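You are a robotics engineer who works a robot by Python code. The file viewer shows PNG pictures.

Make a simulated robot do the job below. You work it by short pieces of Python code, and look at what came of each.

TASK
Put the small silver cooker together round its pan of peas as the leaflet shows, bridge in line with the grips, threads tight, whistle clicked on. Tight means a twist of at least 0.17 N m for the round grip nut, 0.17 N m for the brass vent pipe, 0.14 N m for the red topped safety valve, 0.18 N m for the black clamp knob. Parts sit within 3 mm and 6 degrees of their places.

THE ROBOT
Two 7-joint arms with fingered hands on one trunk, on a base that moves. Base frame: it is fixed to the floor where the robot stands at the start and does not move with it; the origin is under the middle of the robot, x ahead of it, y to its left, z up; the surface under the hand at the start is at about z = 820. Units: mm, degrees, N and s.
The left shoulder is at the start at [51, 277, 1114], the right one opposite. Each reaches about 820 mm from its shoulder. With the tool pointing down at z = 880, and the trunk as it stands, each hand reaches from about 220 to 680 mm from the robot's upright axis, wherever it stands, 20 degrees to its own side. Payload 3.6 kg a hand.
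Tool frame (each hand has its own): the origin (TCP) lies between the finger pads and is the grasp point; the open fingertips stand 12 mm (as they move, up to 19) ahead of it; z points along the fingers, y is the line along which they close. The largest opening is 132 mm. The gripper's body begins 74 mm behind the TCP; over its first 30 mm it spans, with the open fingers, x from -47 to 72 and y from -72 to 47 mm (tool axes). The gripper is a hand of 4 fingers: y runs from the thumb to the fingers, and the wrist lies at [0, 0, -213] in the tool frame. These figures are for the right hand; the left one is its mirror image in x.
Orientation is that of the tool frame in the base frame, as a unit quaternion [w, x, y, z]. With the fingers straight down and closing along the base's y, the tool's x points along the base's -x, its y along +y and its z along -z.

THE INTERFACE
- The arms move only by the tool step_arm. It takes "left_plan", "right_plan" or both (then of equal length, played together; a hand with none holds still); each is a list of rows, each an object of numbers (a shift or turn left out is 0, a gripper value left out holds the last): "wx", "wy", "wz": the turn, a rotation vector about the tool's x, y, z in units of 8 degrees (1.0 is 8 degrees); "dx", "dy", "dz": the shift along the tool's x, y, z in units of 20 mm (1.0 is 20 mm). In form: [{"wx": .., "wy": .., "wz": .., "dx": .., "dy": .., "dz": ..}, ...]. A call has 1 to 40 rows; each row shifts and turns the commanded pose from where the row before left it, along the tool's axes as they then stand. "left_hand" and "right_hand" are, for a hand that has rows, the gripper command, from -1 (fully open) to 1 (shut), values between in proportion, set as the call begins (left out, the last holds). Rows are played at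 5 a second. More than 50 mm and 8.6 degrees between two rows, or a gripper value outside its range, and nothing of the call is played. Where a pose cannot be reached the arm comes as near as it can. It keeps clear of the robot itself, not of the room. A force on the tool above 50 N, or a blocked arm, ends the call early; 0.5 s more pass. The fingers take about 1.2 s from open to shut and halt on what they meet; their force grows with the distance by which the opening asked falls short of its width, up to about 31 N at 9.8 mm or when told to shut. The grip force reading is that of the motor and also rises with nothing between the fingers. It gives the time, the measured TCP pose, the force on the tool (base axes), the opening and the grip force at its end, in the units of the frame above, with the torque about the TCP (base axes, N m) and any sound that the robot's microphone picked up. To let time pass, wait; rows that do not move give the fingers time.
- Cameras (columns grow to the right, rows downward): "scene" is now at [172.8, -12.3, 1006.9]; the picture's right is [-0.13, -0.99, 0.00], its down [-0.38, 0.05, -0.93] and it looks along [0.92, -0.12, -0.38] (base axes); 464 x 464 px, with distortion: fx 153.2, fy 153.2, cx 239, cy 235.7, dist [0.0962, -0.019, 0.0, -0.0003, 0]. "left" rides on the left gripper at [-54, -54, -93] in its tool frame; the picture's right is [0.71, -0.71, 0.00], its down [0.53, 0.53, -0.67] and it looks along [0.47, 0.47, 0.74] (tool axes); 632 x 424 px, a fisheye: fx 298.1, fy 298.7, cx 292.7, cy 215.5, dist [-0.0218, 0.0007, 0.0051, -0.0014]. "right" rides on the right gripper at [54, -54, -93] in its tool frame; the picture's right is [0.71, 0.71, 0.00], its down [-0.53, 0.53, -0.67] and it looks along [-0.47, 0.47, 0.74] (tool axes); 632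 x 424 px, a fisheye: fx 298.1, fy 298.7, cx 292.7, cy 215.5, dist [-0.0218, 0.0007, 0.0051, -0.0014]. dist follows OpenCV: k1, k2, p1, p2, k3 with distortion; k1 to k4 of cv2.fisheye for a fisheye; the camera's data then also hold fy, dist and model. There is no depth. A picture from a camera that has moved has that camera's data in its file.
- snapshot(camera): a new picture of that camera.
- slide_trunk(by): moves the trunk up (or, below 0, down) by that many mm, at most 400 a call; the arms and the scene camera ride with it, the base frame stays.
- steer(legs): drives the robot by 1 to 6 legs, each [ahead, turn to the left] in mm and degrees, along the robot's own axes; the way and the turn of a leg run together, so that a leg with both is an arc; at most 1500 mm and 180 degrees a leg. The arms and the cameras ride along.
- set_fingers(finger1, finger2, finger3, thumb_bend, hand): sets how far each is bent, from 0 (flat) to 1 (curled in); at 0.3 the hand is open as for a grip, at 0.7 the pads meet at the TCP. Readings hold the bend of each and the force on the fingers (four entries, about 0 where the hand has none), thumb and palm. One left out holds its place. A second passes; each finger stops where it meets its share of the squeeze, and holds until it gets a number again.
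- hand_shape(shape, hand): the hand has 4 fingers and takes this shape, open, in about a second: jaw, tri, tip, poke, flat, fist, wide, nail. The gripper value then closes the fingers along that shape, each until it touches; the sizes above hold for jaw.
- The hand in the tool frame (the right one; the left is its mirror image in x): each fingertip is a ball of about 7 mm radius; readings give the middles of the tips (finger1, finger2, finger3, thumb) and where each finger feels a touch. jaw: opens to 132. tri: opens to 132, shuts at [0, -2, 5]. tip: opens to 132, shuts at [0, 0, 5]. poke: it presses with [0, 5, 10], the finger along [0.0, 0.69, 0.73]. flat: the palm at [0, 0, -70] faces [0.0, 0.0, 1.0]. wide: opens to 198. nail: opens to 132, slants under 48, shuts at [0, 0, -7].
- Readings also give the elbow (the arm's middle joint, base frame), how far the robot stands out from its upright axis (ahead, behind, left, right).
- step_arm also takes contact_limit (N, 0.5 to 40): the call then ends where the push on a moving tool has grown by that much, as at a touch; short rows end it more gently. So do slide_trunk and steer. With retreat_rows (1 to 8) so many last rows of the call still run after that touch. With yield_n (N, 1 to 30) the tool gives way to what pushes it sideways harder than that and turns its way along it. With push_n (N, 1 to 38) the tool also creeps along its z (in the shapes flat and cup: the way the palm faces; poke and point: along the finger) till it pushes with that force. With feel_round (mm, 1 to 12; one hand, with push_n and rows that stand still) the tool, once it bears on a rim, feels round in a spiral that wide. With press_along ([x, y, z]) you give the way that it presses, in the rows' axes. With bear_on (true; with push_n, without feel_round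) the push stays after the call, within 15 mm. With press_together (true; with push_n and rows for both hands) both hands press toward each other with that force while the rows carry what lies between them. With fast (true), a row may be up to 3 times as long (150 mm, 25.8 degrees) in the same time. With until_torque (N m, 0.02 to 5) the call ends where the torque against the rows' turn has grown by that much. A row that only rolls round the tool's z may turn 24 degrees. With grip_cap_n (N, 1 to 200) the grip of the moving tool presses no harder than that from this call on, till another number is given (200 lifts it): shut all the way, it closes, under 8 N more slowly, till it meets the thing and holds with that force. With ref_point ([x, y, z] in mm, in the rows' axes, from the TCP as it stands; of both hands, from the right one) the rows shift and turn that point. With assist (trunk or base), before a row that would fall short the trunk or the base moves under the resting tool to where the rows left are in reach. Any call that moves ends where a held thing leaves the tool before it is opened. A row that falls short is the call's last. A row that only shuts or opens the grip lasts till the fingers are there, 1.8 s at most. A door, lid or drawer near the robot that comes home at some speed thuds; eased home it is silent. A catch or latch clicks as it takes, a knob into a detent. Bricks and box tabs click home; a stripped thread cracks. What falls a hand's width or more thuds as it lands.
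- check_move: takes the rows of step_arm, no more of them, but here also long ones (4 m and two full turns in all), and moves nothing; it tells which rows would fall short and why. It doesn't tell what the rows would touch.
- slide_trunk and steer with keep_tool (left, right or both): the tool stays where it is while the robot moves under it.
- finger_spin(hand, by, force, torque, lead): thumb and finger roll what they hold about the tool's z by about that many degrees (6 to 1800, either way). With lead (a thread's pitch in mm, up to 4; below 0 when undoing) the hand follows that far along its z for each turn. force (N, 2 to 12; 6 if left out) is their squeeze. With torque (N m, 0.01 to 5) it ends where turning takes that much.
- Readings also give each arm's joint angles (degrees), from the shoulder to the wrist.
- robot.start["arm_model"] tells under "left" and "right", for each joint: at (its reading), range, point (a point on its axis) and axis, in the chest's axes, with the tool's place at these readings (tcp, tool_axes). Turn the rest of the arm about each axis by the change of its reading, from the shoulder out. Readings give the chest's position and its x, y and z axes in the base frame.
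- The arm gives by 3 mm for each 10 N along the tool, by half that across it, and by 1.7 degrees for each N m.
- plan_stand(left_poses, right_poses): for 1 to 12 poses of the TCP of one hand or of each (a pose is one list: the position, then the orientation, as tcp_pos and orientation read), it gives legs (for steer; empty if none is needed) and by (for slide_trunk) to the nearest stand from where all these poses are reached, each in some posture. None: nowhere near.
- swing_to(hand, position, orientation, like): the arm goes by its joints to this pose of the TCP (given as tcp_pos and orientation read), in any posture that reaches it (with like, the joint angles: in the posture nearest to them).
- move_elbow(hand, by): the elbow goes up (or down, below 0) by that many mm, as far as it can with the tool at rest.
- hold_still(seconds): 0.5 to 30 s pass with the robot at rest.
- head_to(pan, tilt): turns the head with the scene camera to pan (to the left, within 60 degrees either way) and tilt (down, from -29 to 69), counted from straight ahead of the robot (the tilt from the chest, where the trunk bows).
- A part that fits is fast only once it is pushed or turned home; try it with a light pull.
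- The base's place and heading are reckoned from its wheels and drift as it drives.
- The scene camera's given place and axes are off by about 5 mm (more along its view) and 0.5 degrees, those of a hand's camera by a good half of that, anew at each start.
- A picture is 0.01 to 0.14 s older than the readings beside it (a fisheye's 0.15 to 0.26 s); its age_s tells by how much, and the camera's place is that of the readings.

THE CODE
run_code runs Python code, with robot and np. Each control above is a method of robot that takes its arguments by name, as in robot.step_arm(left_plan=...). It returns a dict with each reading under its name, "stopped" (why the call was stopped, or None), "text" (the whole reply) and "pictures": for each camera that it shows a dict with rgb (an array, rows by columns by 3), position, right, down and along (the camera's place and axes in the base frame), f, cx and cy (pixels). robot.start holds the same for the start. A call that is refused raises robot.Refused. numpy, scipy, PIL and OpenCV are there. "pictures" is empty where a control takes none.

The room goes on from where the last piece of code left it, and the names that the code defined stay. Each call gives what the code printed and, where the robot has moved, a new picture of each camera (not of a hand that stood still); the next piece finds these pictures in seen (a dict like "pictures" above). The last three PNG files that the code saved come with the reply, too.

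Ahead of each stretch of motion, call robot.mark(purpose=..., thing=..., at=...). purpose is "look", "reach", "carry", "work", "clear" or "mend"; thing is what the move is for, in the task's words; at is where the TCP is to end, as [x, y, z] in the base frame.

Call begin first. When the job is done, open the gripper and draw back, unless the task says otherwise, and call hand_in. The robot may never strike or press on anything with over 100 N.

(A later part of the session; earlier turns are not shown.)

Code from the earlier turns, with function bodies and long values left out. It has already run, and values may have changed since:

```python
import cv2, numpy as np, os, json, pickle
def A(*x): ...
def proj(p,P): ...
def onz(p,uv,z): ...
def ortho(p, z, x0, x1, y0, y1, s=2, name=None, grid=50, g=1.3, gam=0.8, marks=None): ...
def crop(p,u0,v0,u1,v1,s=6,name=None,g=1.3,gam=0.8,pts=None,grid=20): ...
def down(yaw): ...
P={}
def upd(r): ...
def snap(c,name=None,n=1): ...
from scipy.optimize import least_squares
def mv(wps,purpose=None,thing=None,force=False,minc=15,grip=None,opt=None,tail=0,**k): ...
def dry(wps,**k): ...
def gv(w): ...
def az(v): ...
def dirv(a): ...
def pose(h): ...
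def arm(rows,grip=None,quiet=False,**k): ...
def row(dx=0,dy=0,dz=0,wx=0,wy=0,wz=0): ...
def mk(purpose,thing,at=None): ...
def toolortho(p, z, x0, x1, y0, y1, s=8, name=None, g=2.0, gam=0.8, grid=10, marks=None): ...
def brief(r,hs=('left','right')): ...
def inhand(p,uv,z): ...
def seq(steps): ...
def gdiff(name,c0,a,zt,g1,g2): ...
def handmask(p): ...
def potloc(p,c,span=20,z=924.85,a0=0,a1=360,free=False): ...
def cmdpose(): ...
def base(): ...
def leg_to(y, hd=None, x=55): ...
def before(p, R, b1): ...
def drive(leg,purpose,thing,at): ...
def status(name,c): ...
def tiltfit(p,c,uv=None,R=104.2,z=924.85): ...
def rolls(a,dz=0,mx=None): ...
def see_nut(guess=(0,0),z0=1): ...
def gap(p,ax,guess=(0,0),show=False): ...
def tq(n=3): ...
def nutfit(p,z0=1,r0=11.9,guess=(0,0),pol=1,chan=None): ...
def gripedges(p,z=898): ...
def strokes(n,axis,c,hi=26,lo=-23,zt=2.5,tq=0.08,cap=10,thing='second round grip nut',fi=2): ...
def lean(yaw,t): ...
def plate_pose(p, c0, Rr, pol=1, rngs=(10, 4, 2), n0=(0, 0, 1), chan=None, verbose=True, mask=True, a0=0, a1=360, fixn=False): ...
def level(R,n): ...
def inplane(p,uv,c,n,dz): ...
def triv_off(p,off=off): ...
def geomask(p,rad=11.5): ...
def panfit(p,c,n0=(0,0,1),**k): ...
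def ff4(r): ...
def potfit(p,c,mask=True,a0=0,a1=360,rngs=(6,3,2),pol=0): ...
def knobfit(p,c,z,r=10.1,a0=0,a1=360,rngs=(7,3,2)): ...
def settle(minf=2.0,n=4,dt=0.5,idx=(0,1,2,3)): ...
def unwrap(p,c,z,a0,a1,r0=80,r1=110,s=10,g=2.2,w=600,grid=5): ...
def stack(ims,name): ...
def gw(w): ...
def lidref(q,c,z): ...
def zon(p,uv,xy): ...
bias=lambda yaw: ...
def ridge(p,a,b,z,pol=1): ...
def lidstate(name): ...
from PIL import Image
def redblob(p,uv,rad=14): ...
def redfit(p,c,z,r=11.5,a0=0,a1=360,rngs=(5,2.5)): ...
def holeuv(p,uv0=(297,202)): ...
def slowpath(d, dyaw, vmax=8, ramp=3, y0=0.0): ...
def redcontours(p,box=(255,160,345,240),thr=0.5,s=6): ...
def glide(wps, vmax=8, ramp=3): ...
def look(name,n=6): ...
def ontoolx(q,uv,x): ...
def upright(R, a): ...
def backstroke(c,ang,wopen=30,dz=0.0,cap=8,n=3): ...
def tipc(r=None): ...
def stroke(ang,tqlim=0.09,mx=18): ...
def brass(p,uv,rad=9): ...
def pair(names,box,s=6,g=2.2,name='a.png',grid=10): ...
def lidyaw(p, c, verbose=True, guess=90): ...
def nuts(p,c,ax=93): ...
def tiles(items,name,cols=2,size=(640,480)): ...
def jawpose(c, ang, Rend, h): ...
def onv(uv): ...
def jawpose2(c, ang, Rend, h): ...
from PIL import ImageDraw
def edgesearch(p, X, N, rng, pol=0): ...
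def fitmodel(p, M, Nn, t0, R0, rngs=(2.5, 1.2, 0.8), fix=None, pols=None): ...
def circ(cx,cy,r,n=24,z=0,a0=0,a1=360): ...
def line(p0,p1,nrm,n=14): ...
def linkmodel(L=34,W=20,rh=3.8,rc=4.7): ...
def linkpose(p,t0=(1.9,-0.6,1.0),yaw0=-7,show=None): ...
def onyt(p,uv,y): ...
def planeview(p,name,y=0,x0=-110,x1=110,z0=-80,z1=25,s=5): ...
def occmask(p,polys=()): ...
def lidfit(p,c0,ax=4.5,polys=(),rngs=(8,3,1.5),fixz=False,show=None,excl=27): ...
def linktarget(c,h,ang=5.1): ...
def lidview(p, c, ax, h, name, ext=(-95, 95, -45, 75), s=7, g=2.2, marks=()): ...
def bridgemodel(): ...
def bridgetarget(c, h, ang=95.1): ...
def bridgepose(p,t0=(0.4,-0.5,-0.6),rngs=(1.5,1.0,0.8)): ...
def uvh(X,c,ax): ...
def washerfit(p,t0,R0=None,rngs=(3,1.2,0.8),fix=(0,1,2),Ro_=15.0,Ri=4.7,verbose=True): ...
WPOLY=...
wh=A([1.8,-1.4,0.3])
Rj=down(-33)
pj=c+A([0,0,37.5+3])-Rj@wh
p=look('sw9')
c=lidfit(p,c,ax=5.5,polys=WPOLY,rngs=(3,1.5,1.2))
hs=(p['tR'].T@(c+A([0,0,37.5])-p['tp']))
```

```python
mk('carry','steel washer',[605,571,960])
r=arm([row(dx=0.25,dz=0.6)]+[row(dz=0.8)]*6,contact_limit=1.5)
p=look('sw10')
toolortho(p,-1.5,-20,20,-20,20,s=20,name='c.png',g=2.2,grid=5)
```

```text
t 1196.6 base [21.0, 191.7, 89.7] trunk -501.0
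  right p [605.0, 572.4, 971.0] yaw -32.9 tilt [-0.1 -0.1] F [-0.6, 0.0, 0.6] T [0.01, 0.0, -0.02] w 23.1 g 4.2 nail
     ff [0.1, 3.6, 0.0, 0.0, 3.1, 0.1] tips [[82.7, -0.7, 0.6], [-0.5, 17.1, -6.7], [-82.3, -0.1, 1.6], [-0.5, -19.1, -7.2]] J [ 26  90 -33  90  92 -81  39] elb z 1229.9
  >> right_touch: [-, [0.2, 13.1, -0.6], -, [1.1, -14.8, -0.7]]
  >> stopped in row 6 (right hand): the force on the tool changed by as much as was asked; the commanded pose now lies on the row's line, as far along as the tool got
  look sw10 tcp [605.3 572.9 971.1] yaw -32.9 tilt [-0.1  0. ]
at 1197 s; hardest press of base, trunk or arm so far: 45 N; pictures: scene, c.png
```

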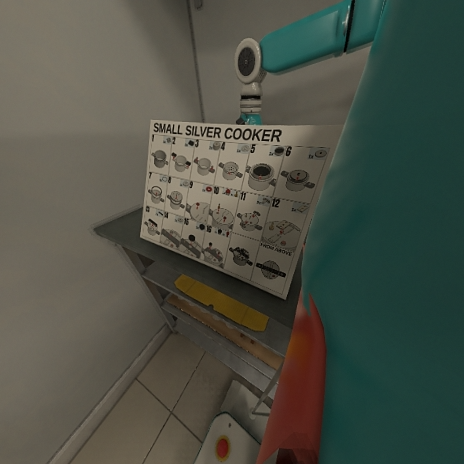

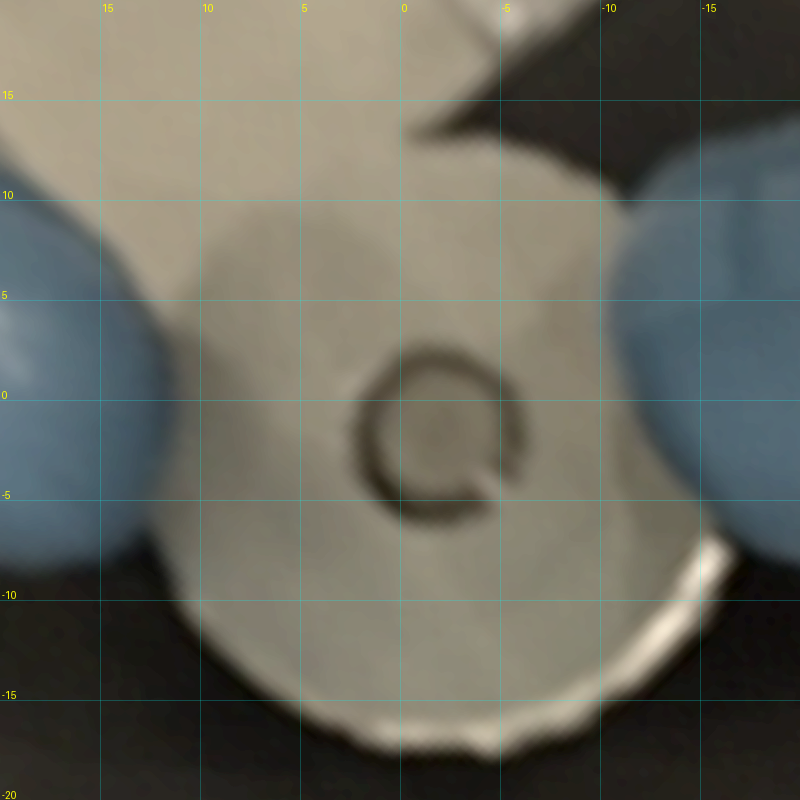

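```python
r=arm([row(dy=-0.5,dz=0.6)]+[row(dz=1.0)]*3+[row(dz=1.5)]*4+[row(dz=0.8)]*5,contact_limit=2.0)
p=look('sw11')
c=lidfit(p,c,ax=5.5,polys=WPOLY,rngs=(3,1.5,1.2))
toolortho(p,-1.5,-20,20,-20,20,s=20,name='c.png',g=2.2,grid=5)
```

```text
t 1197.9 base [21.0, 191.7, 89.7] trunk -501.0
  right p [604.7, 571.5, 971.6] yaw -32.9 tilt [-0.1 -0.1] F [1.0, -0.3, -0.8] T [0.0, -0.01, 0.0] w 23.1 g 3.8 nail
     ff [0.0, 3.2, 0.1, 0.0, 3.2, 0.0] tips [[82.7, -0.7, 0.6], [-0.5, 17.1, -6.7], [-82.3, -0.1, 1.6], [-0.5, -19.1, -7.2]] J [ 25  90 -33  90  92 -81  39] elb z 1229.9
  >> right_touch: [-, [0.5, 13.4, -1.3], -, [1.0, -15.1, -0.6]]
  >> stopped in row 4 (right hand): the force on the tool changed by as much as was asked; the commanded pose now lies on the row's line, as far along as the tool got
  look sw11 tcp [604.9 571.4 970.4] yaw -32.9 tilt [-0.2 -0. ]
  lid [602.12 571.65 935.25] n 30 med 0.09 | in tool [ 2.39 -1.28 35.15]
at 1198 s; hardest press of base, trunk or arm so far: 45 N; pictures: scene, c.png
```

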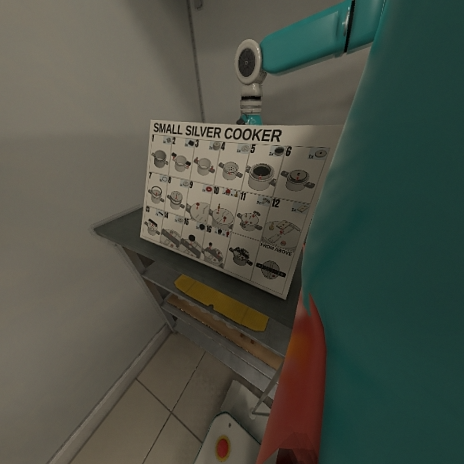

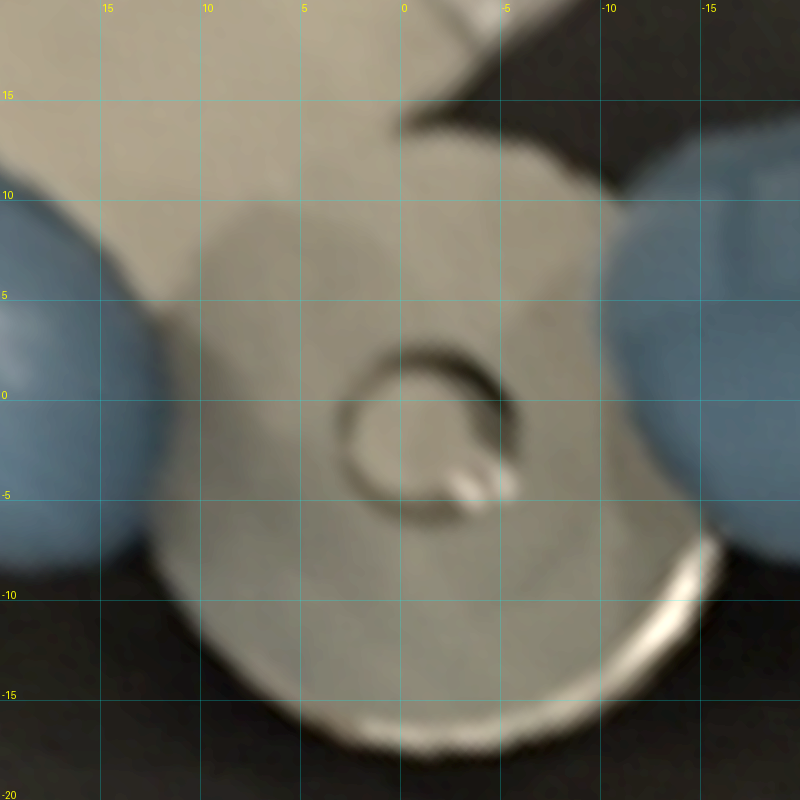

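```python
r=arm([row(dx=0.3,dy=0.1,dz=1.0)]+[row(dz=1.5)]*5+[row(dz=0.8)]*5,contact_limit=3.0)
p=look('sw12')
c=lidfit(p,c,ax=5.5,polys=WPOLY,rngs=(3,1.5,1.2))
toolortho(p,-1.5,-25,25,-25,25,s=16,name='c.png',g=2.2,grid=5)
```

```text
t 1200.6 base [21.0, 191.7, 89.7] trunk -501.0
  right p [605.7, 572.4, 957.8] yaw -32.9 tilt [-0.1  0. ] F [1.1, 0.9, 1.8] T [0.03, 0.01, 0.01] w 23.1 g 3.7 nail
     ff [0.0, 4.7, 0.1, 0.1, 2.8, 0.0] tips [[82.7, -0.7, 0.6], [-0.5, 17.1, -6.7], [-82.3, -0.1, 1.6], [-0.5, -19.1, -7.2]] J [ 25  89 -34  89  91 -80  39] elb z 1224.9
  >> right_touch: [-, [0.9, 13.8, -0.9], -, [1.0, -15.4, -1.4]]
  look sw12 tcp [604.8 571.9 957.4] yaw -32.9 tilt [-0.1  0. ]
  lid [602.35 571.36 933.82] n 31 med 0.09 | in tool [ 1.71 -1.77 23.63]
at 1201 s; hardest press of base, trunk or arm so far: 45 N; pictures: scene, right, c.png
```

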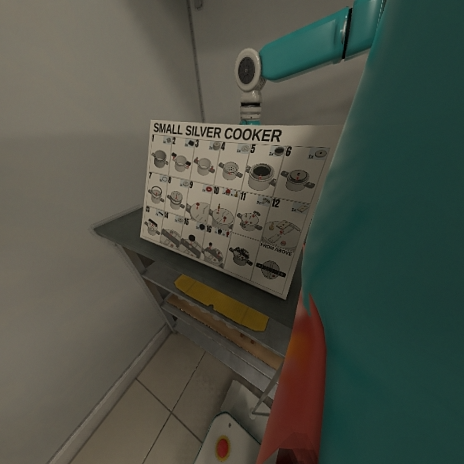

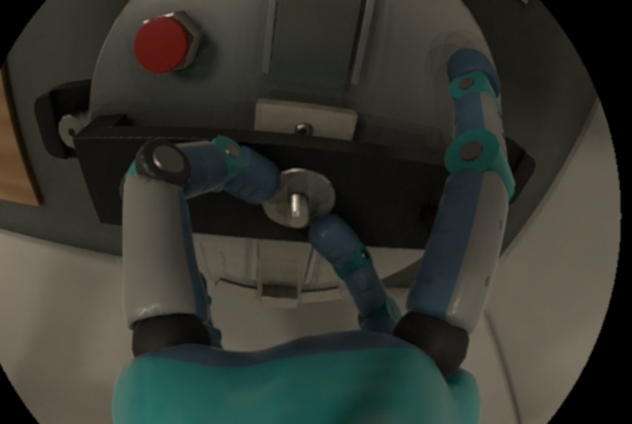

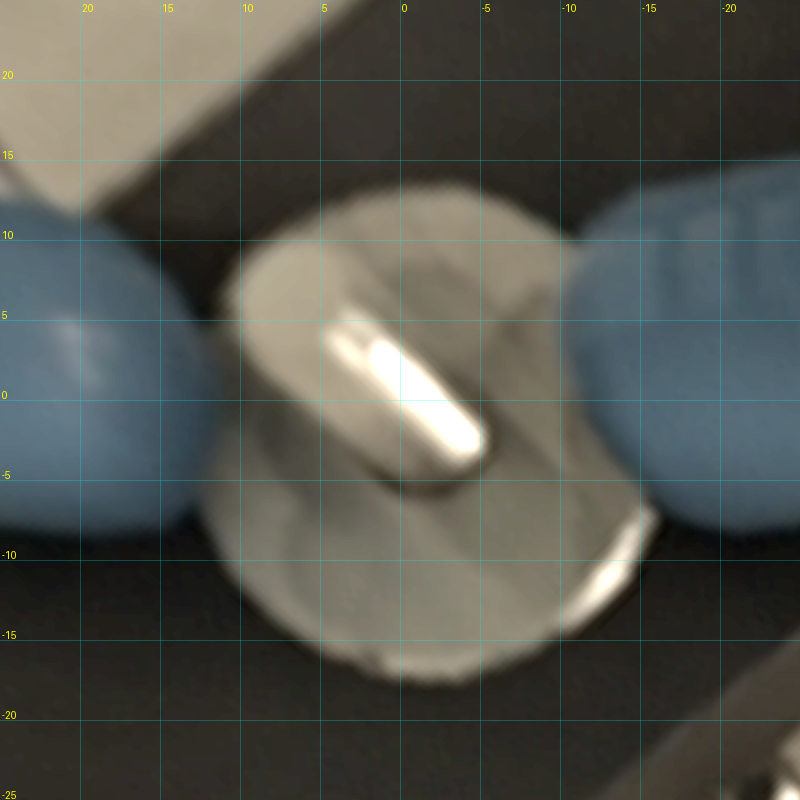

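```python
mk('clear','steel washer',[640,540,1012])
r=arm([row(dz=-1.0),row(),row(),row()],grip=gv(41),quiet=True); print(r['stopped'],ff4(r),r['right_width'])
p0,R0=pose('right')
r=arm(glide([(p0+A([0,0,38]),R0),(A([612,562,1008]),down(-25)),(A([625,545,1012]),down(0))],vmax=12,ramp=2)+[row()]*2)
p=look('sw13')
crop(p,0,0,632,424,s=2,name='a.png',g=2.0,grid=1000)
K=A([400,190,850.])
names=[k for k in P if (lambda q: (lambda uv: 10<uv[0]<q['rgb'].shape[1]-10 and 10<uv[1]<q['rgb'].shape[0]-10 and (K-q['position'])@q['along']>0 and np.linalg.norm(K-q['position'])<480)(proj(q,K)))(P[k])]
print([(k,int(np.linalg.norm(K-P[k]['position'])),int(np.degrees(np.arcsin((P[k]['position']-K)[2]/np.linalg.norm(K-P[k]['position']))))) for k in names])
```

```text
None [0.1 0.  0.  0. ] 40.7
t 1204.7 base [21.0, 191.7, 89.7] trunk -501.0
  right p [623.1, 542.9, 1013.2] yaw -0.2 tilt [0.1 0.2] F [0.6, 0.0, 0.6] T [0.01, -0.03, -0.01] w 41.0 g 0.1 nail
     ff [0.1, 0.0, 0.1, 0.0, 0.0, 0.0] tips [[95.4, -0.5, -9.8], [0.1, 26.8, -7.5], [-94.1, -0.2, -7.8], [-0.3, -27.7, -6.5]] J [ 19 100 -28  93 100 -79   3] elb z 1276.5
  >> left_mean force: [0.28, 0.11, 0.07]
  >> right_mean force: [0.25, -0.2, 0.43]
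  look sw13 tcp [ 623.2  543.8 1012.4] yaw -0.2 tilt [0.1 0.1]
[('s0_scene', 342, 27), ('s0_left', 335, 80), ('s1', 328, 30), ('s3', 453, 46), ('lf1', 321, 45), ('lf2', 402, 34), ('s4', 472, 44), ('gA1', 283, 43), ('gA2', 229, 28), ('gA3', 217, 22), ('gA4', 218, 22), ('gA5', 245, 33), ('gB1', 278, 30), ('gB4', 279, 29), ('nN1', 463, 29), ('nN2', 438, 22), ('nN3', 439, 22), ('nN4', 435, 22), ('nN5', 430, 26), ('pl1', 443, 15), ('pl2', 436, 12), ('pl3', 436, 12), ('pl4', 441, 15), ('L0', 402, 34), ('s12', 395, 41), ('w0', 354, 46), ('w1', 154, 43), ('w2', 154, 43), ('w3', 137, 34), ('w4', 132, 32), ('w5', 150, 42), ('w6', 342, 43), ('w9', 309, 17), ('w10', 303, 13), ('w11', 303, 13), ('w12', 303, 13), ('w13', 303, 13), ('w14_0', 305, 14), ('w14_1', 305, 14), ('w14_2', 305, 14), ('w15', 352, 42), ('v0', 370, 41), ('v1', 343, 21), ('v4', 335, 19), ('s13', 386, 42), ('sv12', 465, 29), ('sv13', 452, 27), ('sv14', 453, 27), ('sv15', 452, 26), ('sv16', 450, 26), ('sv17', 450, 26), ('sv18', 461, 25), ('sv19', 459, 25), ('sv20', 460, 25), ('sv21', 462, 25), ('sv22', 469, 24), ('j0', 443, 34), ('j1', 364, 24), ('j2', 354, 18), ('j3', 352, 18), ('j4', 365, 23), ('s15', 414, 39), ('k5', 437, 37), ('k12', 464, 33), ('l1', 424, 19), ('l2', 403, 12), ('l3', 403, 12), ('l4', 411, 13), ('l5', 409, 12), ('l6', 416, 17), ('l7', 468, 32), ('b10', 406, 39), ('b15', 337, 51), ('sw6', 414, 36)]
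at 1205 s; hardest press of base, trunk or arm so far: 45 N; pictures: scene, right, a.png
```

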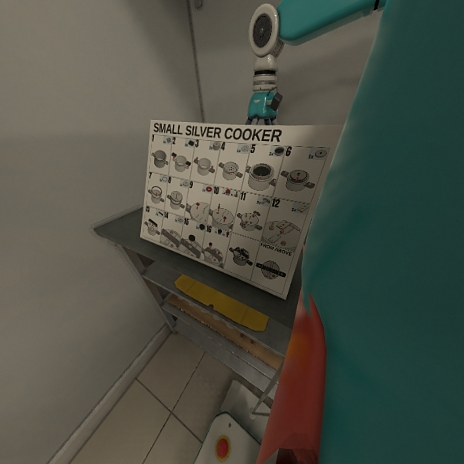

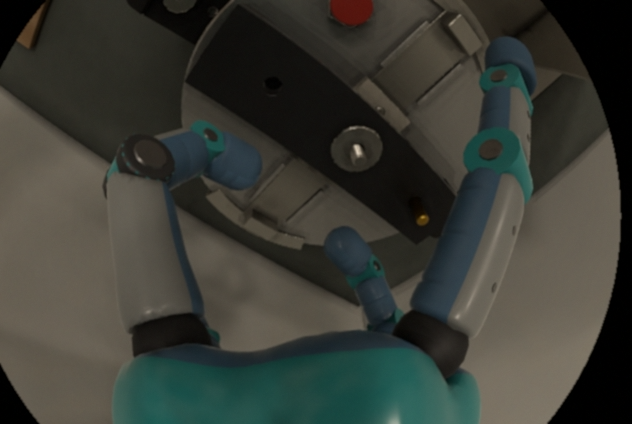

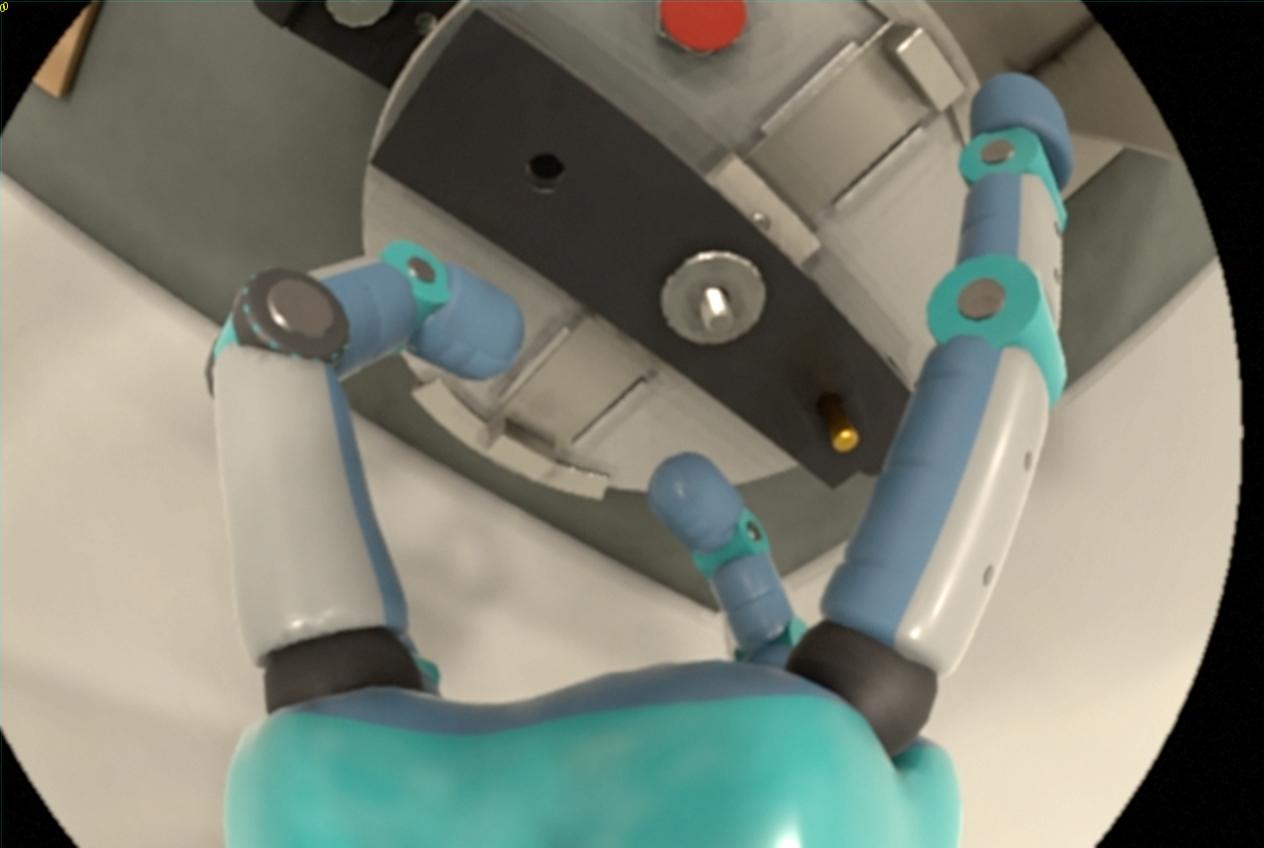

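```python
W=Image.new('RGB',(1260,840))
for i,k in enumerate(['w4','w3','gA3','w10','l2','w1']):
    q=P[k]; uv=proj(q,A([400,190,843.])); d=np.linalg.norm(K-q['position']); hw=int(298*55/d*1.1)
    im=q['rgb'].astype(float); im=Image.fromarray((np.clip(im/255*1.8,0,1)**0.6*255).astype('uint8')).crop((int(uv[0]-hw),int(uv[1]-hw),int(uv[0]+hw),int(uv[1]+hw))).resize((420,420),Image.BICUBIC)
    ImageDraw.Draw(im).text((5,5),k,fill='red'); W.paste(im,(420*(i%3),420*(i//3)))
W.save('a.png')
crop(P['lf2'],255,0,345,90,s=10,name='b.png',g=1.1,grid=1000)
crop(P['lf1'],270,5,370,75,s=10,name='c.png',g=1.1,grid=1000)
```

```text
at 1205 s; hardest press of base, trunk or arm so far: 45 N; pictures: a.png, b.png, c.png
```

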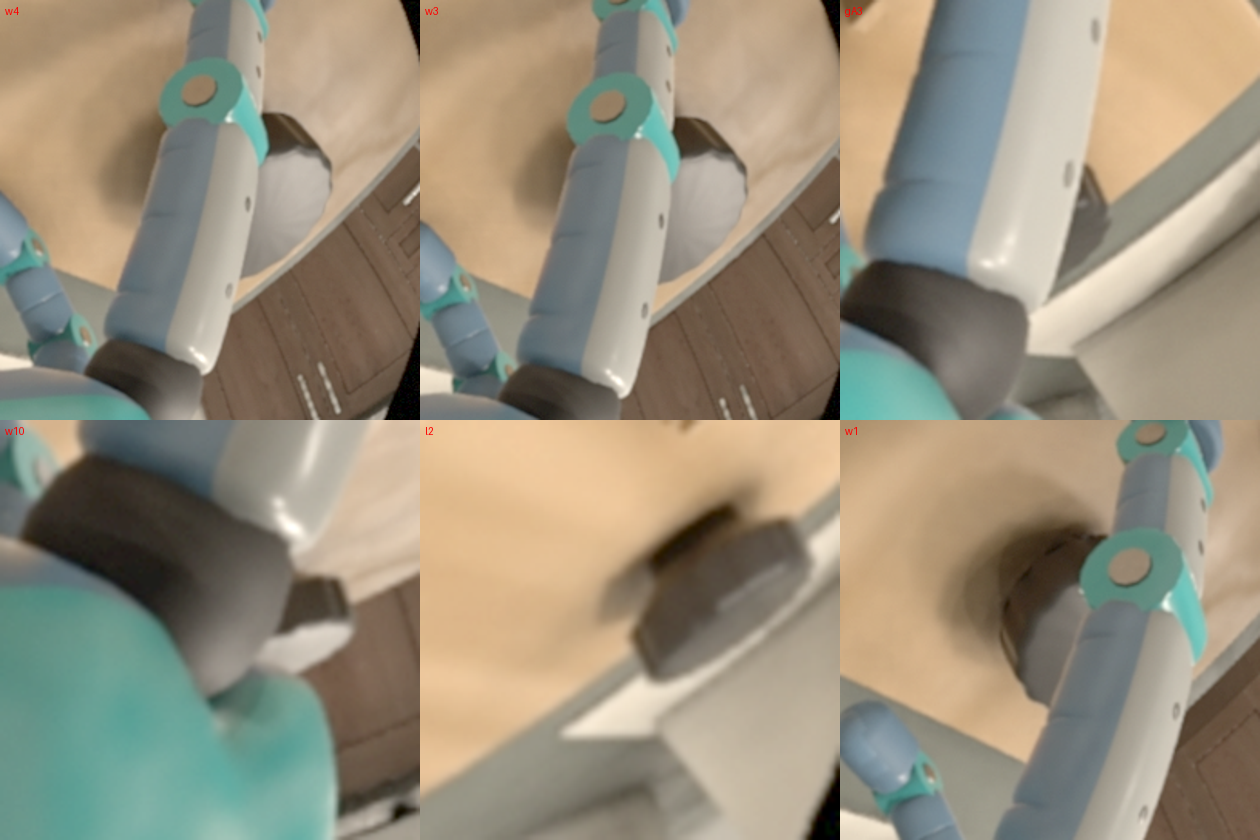

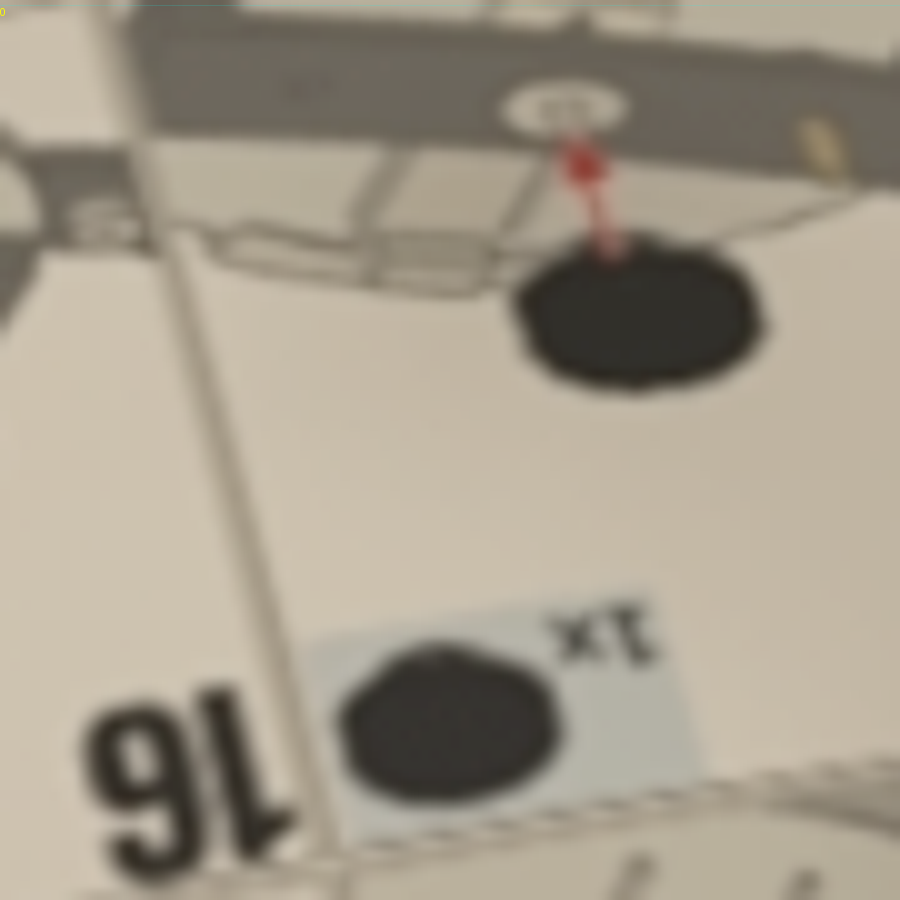

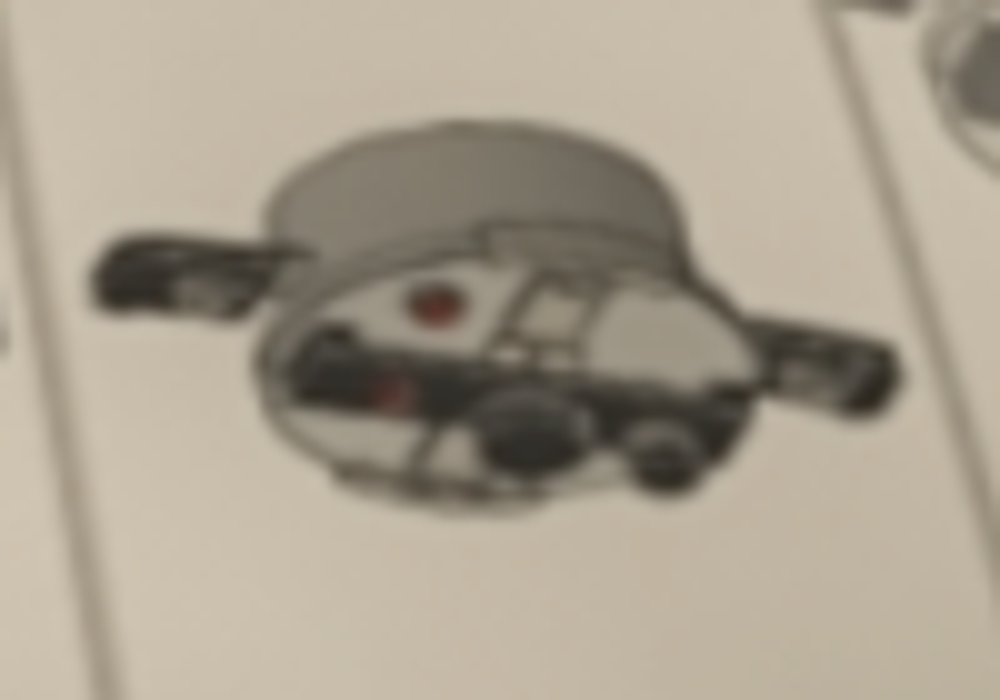

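```python
leg,e=leg_to(-185,x=30); print(leg,e)
r=drive(leg,'reach','clamp knob',[620,180,1012])
r=upd(robot.hand_shape(shape='jaw',hand='right'))
p=look('kn0'); s=snap('scene','s20',6)
ortho(s,853,300,500,120,380,s=4,name='a.png',grid=20,g=1.2)
```

```text
[-376.7, 1.5] [  23.96 -184.99   91.2 ]
t 1207.7 base [22.7, -179.5, 90.8] trunk -501.0
  right p [620.4, 183.6, 1011.4] yaw 0.8 tilt [0.1 0. ] F [-0.4, -0.8, 0.1] T [0.02, -0.02, 0.0] w 41.0 g 0.0 nail
     ff [0.1, 0.0, 0.1, 0.0, 0.0, 0.0] tips [[95.4, -0.5, -9.8], [0.1, 26.8, -7.5], [-94.1, -0.2, -7.8], [-0.3, -27.7, -6.5]] J [ 19 100 -28  92 100 -79   3] elb z 1273.7
  look kn0 tcp [ 620.5  183.4 1012.5] yaw 0.8 tilt [0.1 0.1]
at 1209 s; hardest press of base, trunk or arm so far: 45 N; pictures: scene, right, left, a.png
```

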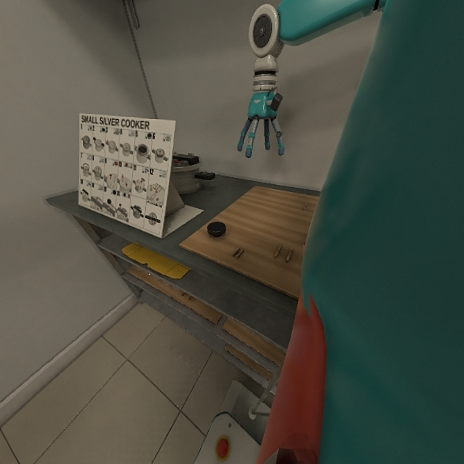

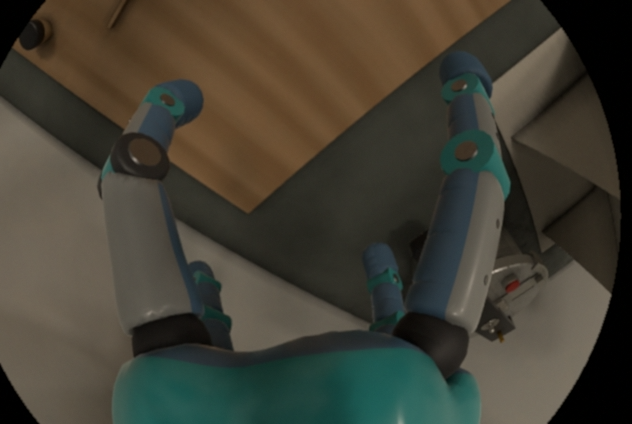

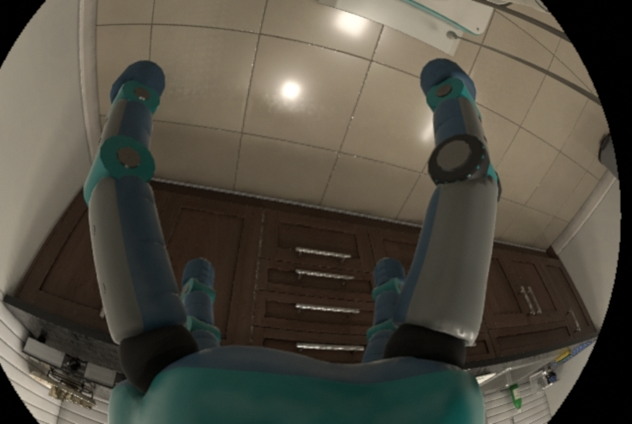

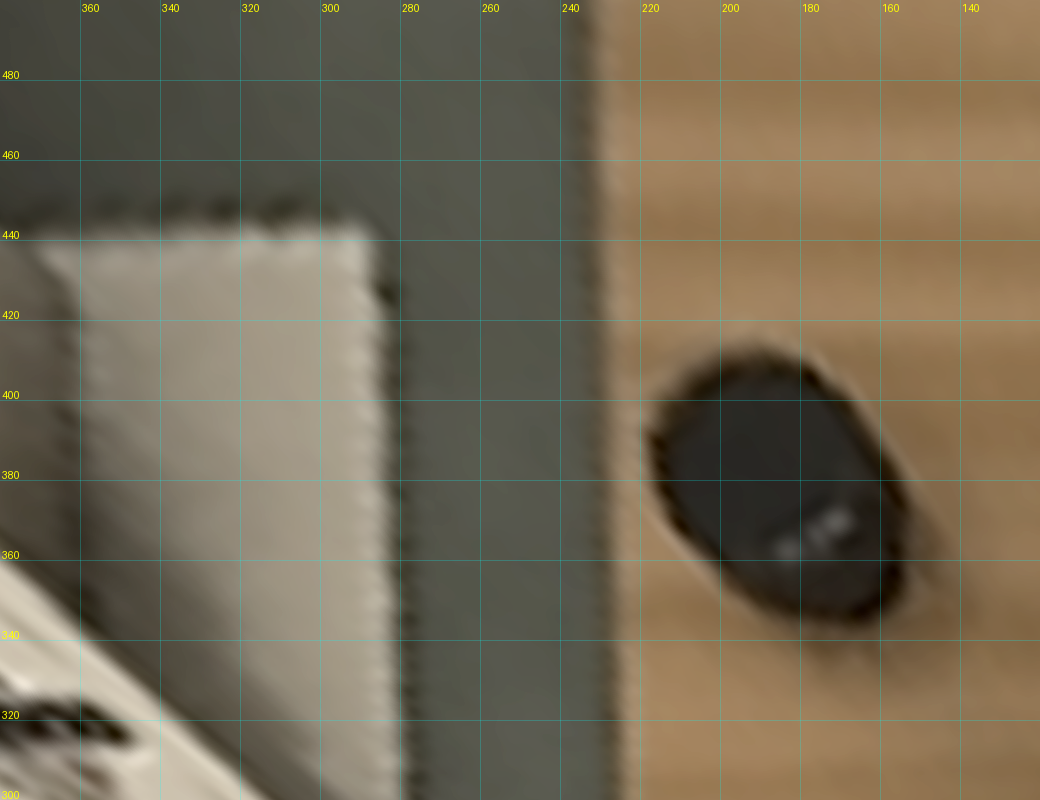

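```python
wps=[(A([490,180,965]),down(75)),(A([380,187,900]),down(135))]
print(dry(wps))
r=mv(wps,'reach','clamp knob',grip=gv(74),tail=2)
p=look('kn1')
ortho(p,853,330,440,135,245,s=8,name='a.png',grid=10,g=2.2,gam=0.6)
```

```text
clear: shelf 154 leaflet arm 48 hand 0 | elbow z 1148..1273 end [ 579.  -20. 1149.] J [ 32.  72. -45. 118.  72. -85. -85.] err 0.0
every row is in reach
None
clear: shelf 154 leaflet arm 48 hand 0 | elbow z 1148..1273 end [ 579.  -20. 1149.] J [ 32.  72. -45. 118.  72. -85. -85.] err 0.0
NOT MOVED: every row is in reach
right fingertips at the last pose, as now bent (base frame): [[433.0, 135.0, 894.0], [329.0, 136.0, 893.0], [331.0, 237.0, 891.0], [431.0, 237.0, 893.0]]
  look kn1 tcp [ 620.5  183.4 1012.5] yaw 0.8 tilt [0.1 0.1]
at 1209 s; hardest press of base, trunk or arm so far: 45 N; pictures: scene, a.png
```

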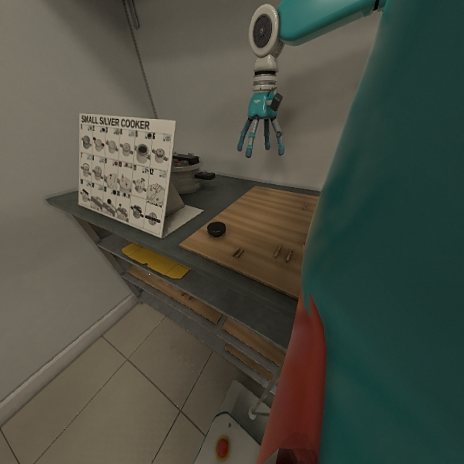

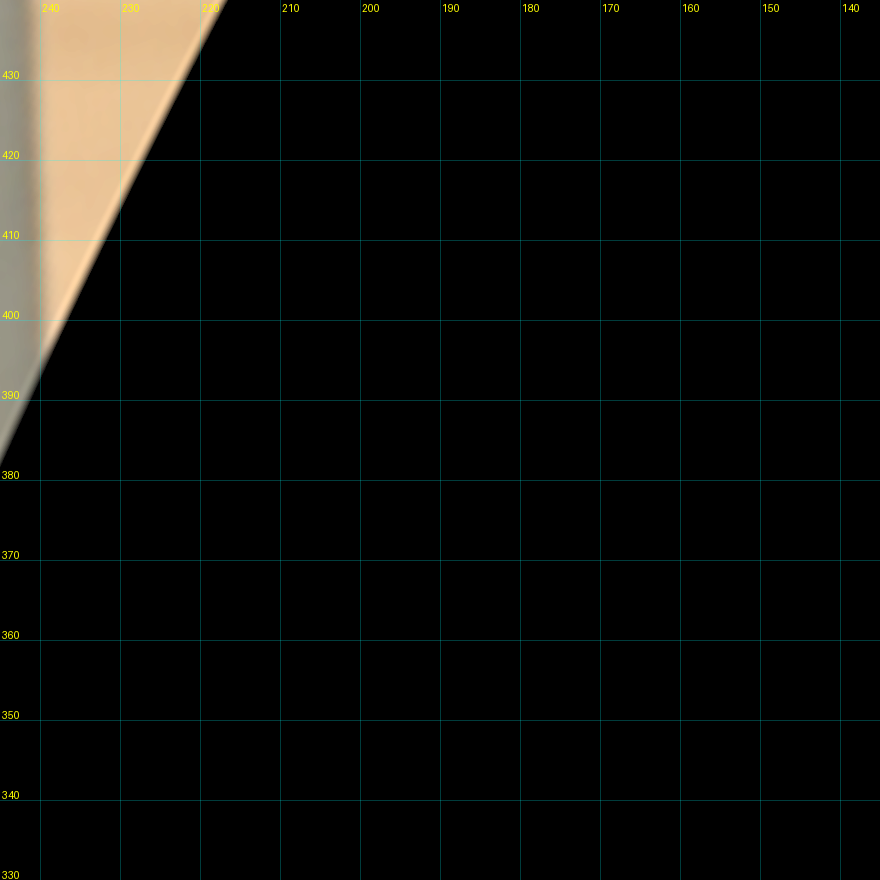

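```python
r=mv(wps,'reach','clamp knob',grip=gv(74),tail=2,minc=-10)
p=look('kn1')
ortho(p,853,330,440,135,245,s=8,name='a.png',grid=10,g=2.2,gam=0.6)
```

```text
clear: shelf 154 leaflet arm 48 hand 0 | elbow z 1148..1273 end [ 579.  -20. 1149.] J [ 32.  72. -45. 118.  72. -85. -85.] err 0.0
t 1212.7 base [22.6, -179.4, 90.8] trunk -501.0
  right p [380.2, 184.4, 901.2] yaw 134.8 tilt [ 0.2 -0.1] F [-0.2, 0.5, -0.8] T [-0.04, -0.03, -0.05] w 73.8 g 0.1 jaw
     ff [0.1, 0.1, 0.1, 0.0, 0.0, 0.1] tips [[43.1, -0.1, 5.1], [0.1, 43.7, 5.4], [-42.8, 0.3, 5.4], [-0.2, -43.5, 4.5]] J [ 32  72 -44 119  72 -85 -85] elb z 1149.8
  >> left_mean force: [-0.01, 0.5, 0.31]
  >> right_mean force: [-0.04, -0.02, -0.25]
  look kn1 tcp [380.1 185.1 901.6] yaw 134.9 tilt [ 0.2 -0.1]
at 1213 s; hardest press of base, trunk or arm so far: 45 N; pictures: scene, right, a.png
```

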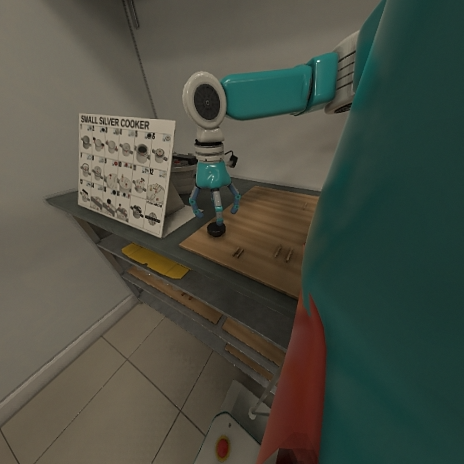

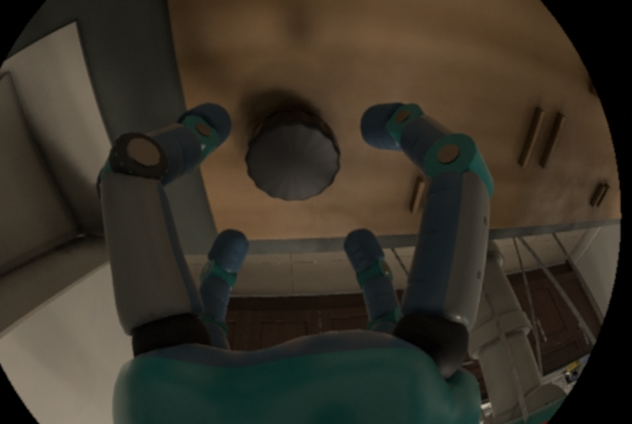

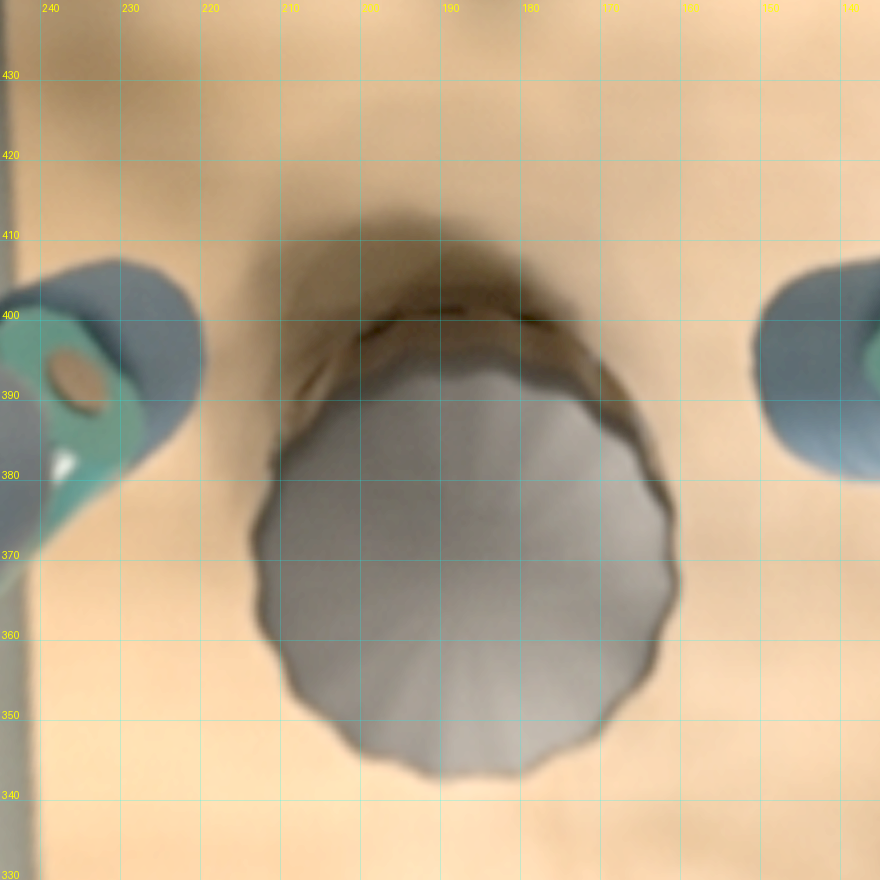

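```python
mk('reach','clamp knob',[370,187,854])
r=arm(glide([(A([370.5,186.8,885]),down(135)),(A([370,186.8,866]),down(135))],vmax=9,ramp=2)+[row()]*2,quiet=True)
p=look('kn2')
def knobsil(p,c0,Rk=25.3,a0=70,a1=290):
    # far-side silhouette (top rim) of a disc; returns centre on the plane z=c0[2] and radius
    ca=az(p['position']-c0); c=A(c0).copy()
    for rng in (6,2.5):
        N=np.array([dirv(ca+t) for t in np.linspace(a0,a1,70)]); uv,ok,g=edgesearch(p,c+Rk*N,N,rng)
        X=np.array([onz(p,w,c[2]) for w in uv[ok]])
        s=least_squares(lambda x:np.linalg.norm(X[:,:2]-x[:2],axis=1)-x[2],[c[0],c[1],Rk],loss='cauchy',f_scale=.6); c[:2]=s.x[:2]; Rk=s.x[2]
    return c,Rk
for z in (853,856,859,862):
    print(z,[(lambda o:(o[0].round(1),round(o[1],2)))(knobsil(P[k],A([368+0.62*(z-853),186.8,z]),a0=85,a1=275)) for k in ('kn1','kn2')])
ortho(p,858,330,420,145,230,s=10,name='a.png',grid=10,g=2.2,gam=0.6)
```

```text
look kn2 tcp [369.8 188.7 864.8] yaw 134.8 tilt [-0.2  0.2]
853 [(array([368.9, 186.8, 853. ]), np.float64(26.56)), (array([367.6, 186.4, 853. ]), np.float64(26.79))]
856 [(array([370.7, 186.8, 856. ]), np.float64(26.0)), (array([369.9, 186.5, 856. ]), np.float64(26.06))]
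859 [(array([372.6, 186.8, 859. ]), np.float64(25.45)), (array([372.1, 186.6, 859. ]), np.float64(25.32))]
862 [(array([374.4, 186.8, 862. ]), np.float64(24.9)), (array([374.4, 186.7, 862. ]), np.float64(24.55))]
at 1215 s; hardest press of base, trunk or arm so far: 45 N; pictures: scene, right, a.png
```

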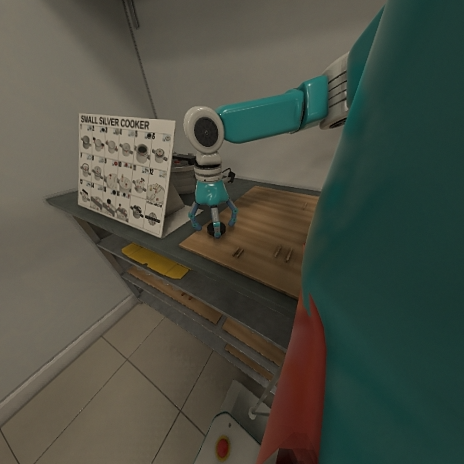

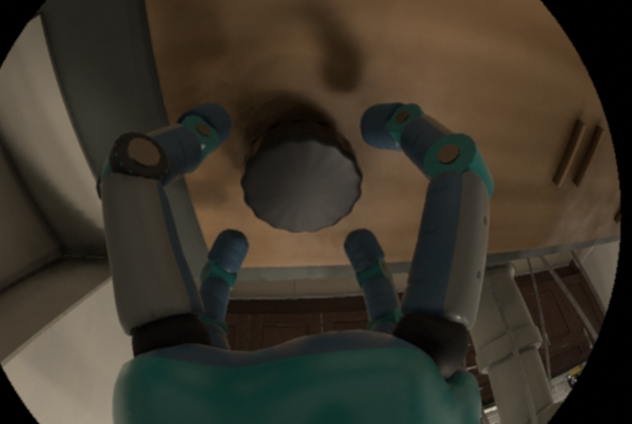

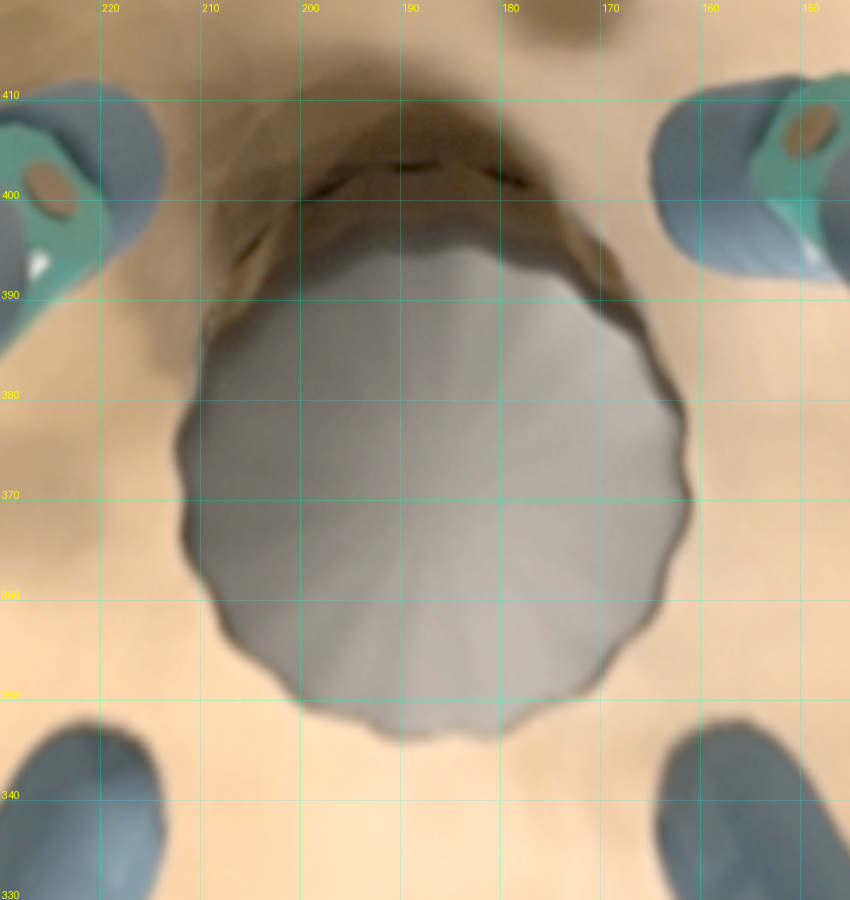

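```python
r=arm(seq([(-0.1,-0.8,-3),(-0.2,-0.9,-4),(0,-0.3,-2.8)])+[row()],grip=gv(66),quiet=True)
r=arm([row()]*3,grip=1,grip_cap_n=10,quiet=True)
r=settle(3,n=4); brief(r,'right')
p=look('kn3')
kc,kr=knobsil(p,A([370.8,186.6,857.]),a0=85,a1=275); print(kc,kr,'in tool',p['tR'].T@(kc-p['tp']),'tips',tipc())
```

```text
t 1218.0 ff [ 8.6  9.4  8.3 10.3] w 45.9 g 9.8 F [0.18, 0.08, -0.02] tips [[31.0, 0.0, 4.4], [0.7, 31.6, 5.2], [-30.2, 0.5, 5.0], [0.0, -28.7, 5.6]]
t 1218.0 base [22.6, -179.4, 90.8] trunk -501.0
  right p [368.7, 188.4, 851.8] yaw 134.8 tilt [-0.1  0. ] F [-0.3, -0.4, -0.1] T [0.0, 0.0, -0.01] w 45.9 g 9.8 jaw
     ff [8.6, 9.4, 8.3, 0.1, 10.3, 0.1] tips [[31.0, 0.0, 4.4], [0.7, 31.6, 5.2], [-30.2, 0.5, 5.0], [0.0, -28.7, 5.6]] J [ 30  67 -48 114  65 -82 -85] elb z 1120.1
  >> left_mean force: [0.0, -0.24, -0.33]
  >> right_mean force: [0.18, 0.08, -0.02]
  >> right_touch: [[26.7, -0.4, 5.7], [0.1, 28.1, 6.8], [-25.9, 0.5, 5.0], [0.0, -24.6, 5.5]]
  look kn3 tcp [369.3 188.  852.7] yaw 134.8 tilt [-0.1  0.2]
[369.61 187.   857.  ] 25.72925287494876 in tool [ 0.92  0.44 -4.29] tips [0.4  1.45 5.  ]
at 1218 s; hardest press of base, trunk or arm so far: 45 N; pictures: scene, right
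```

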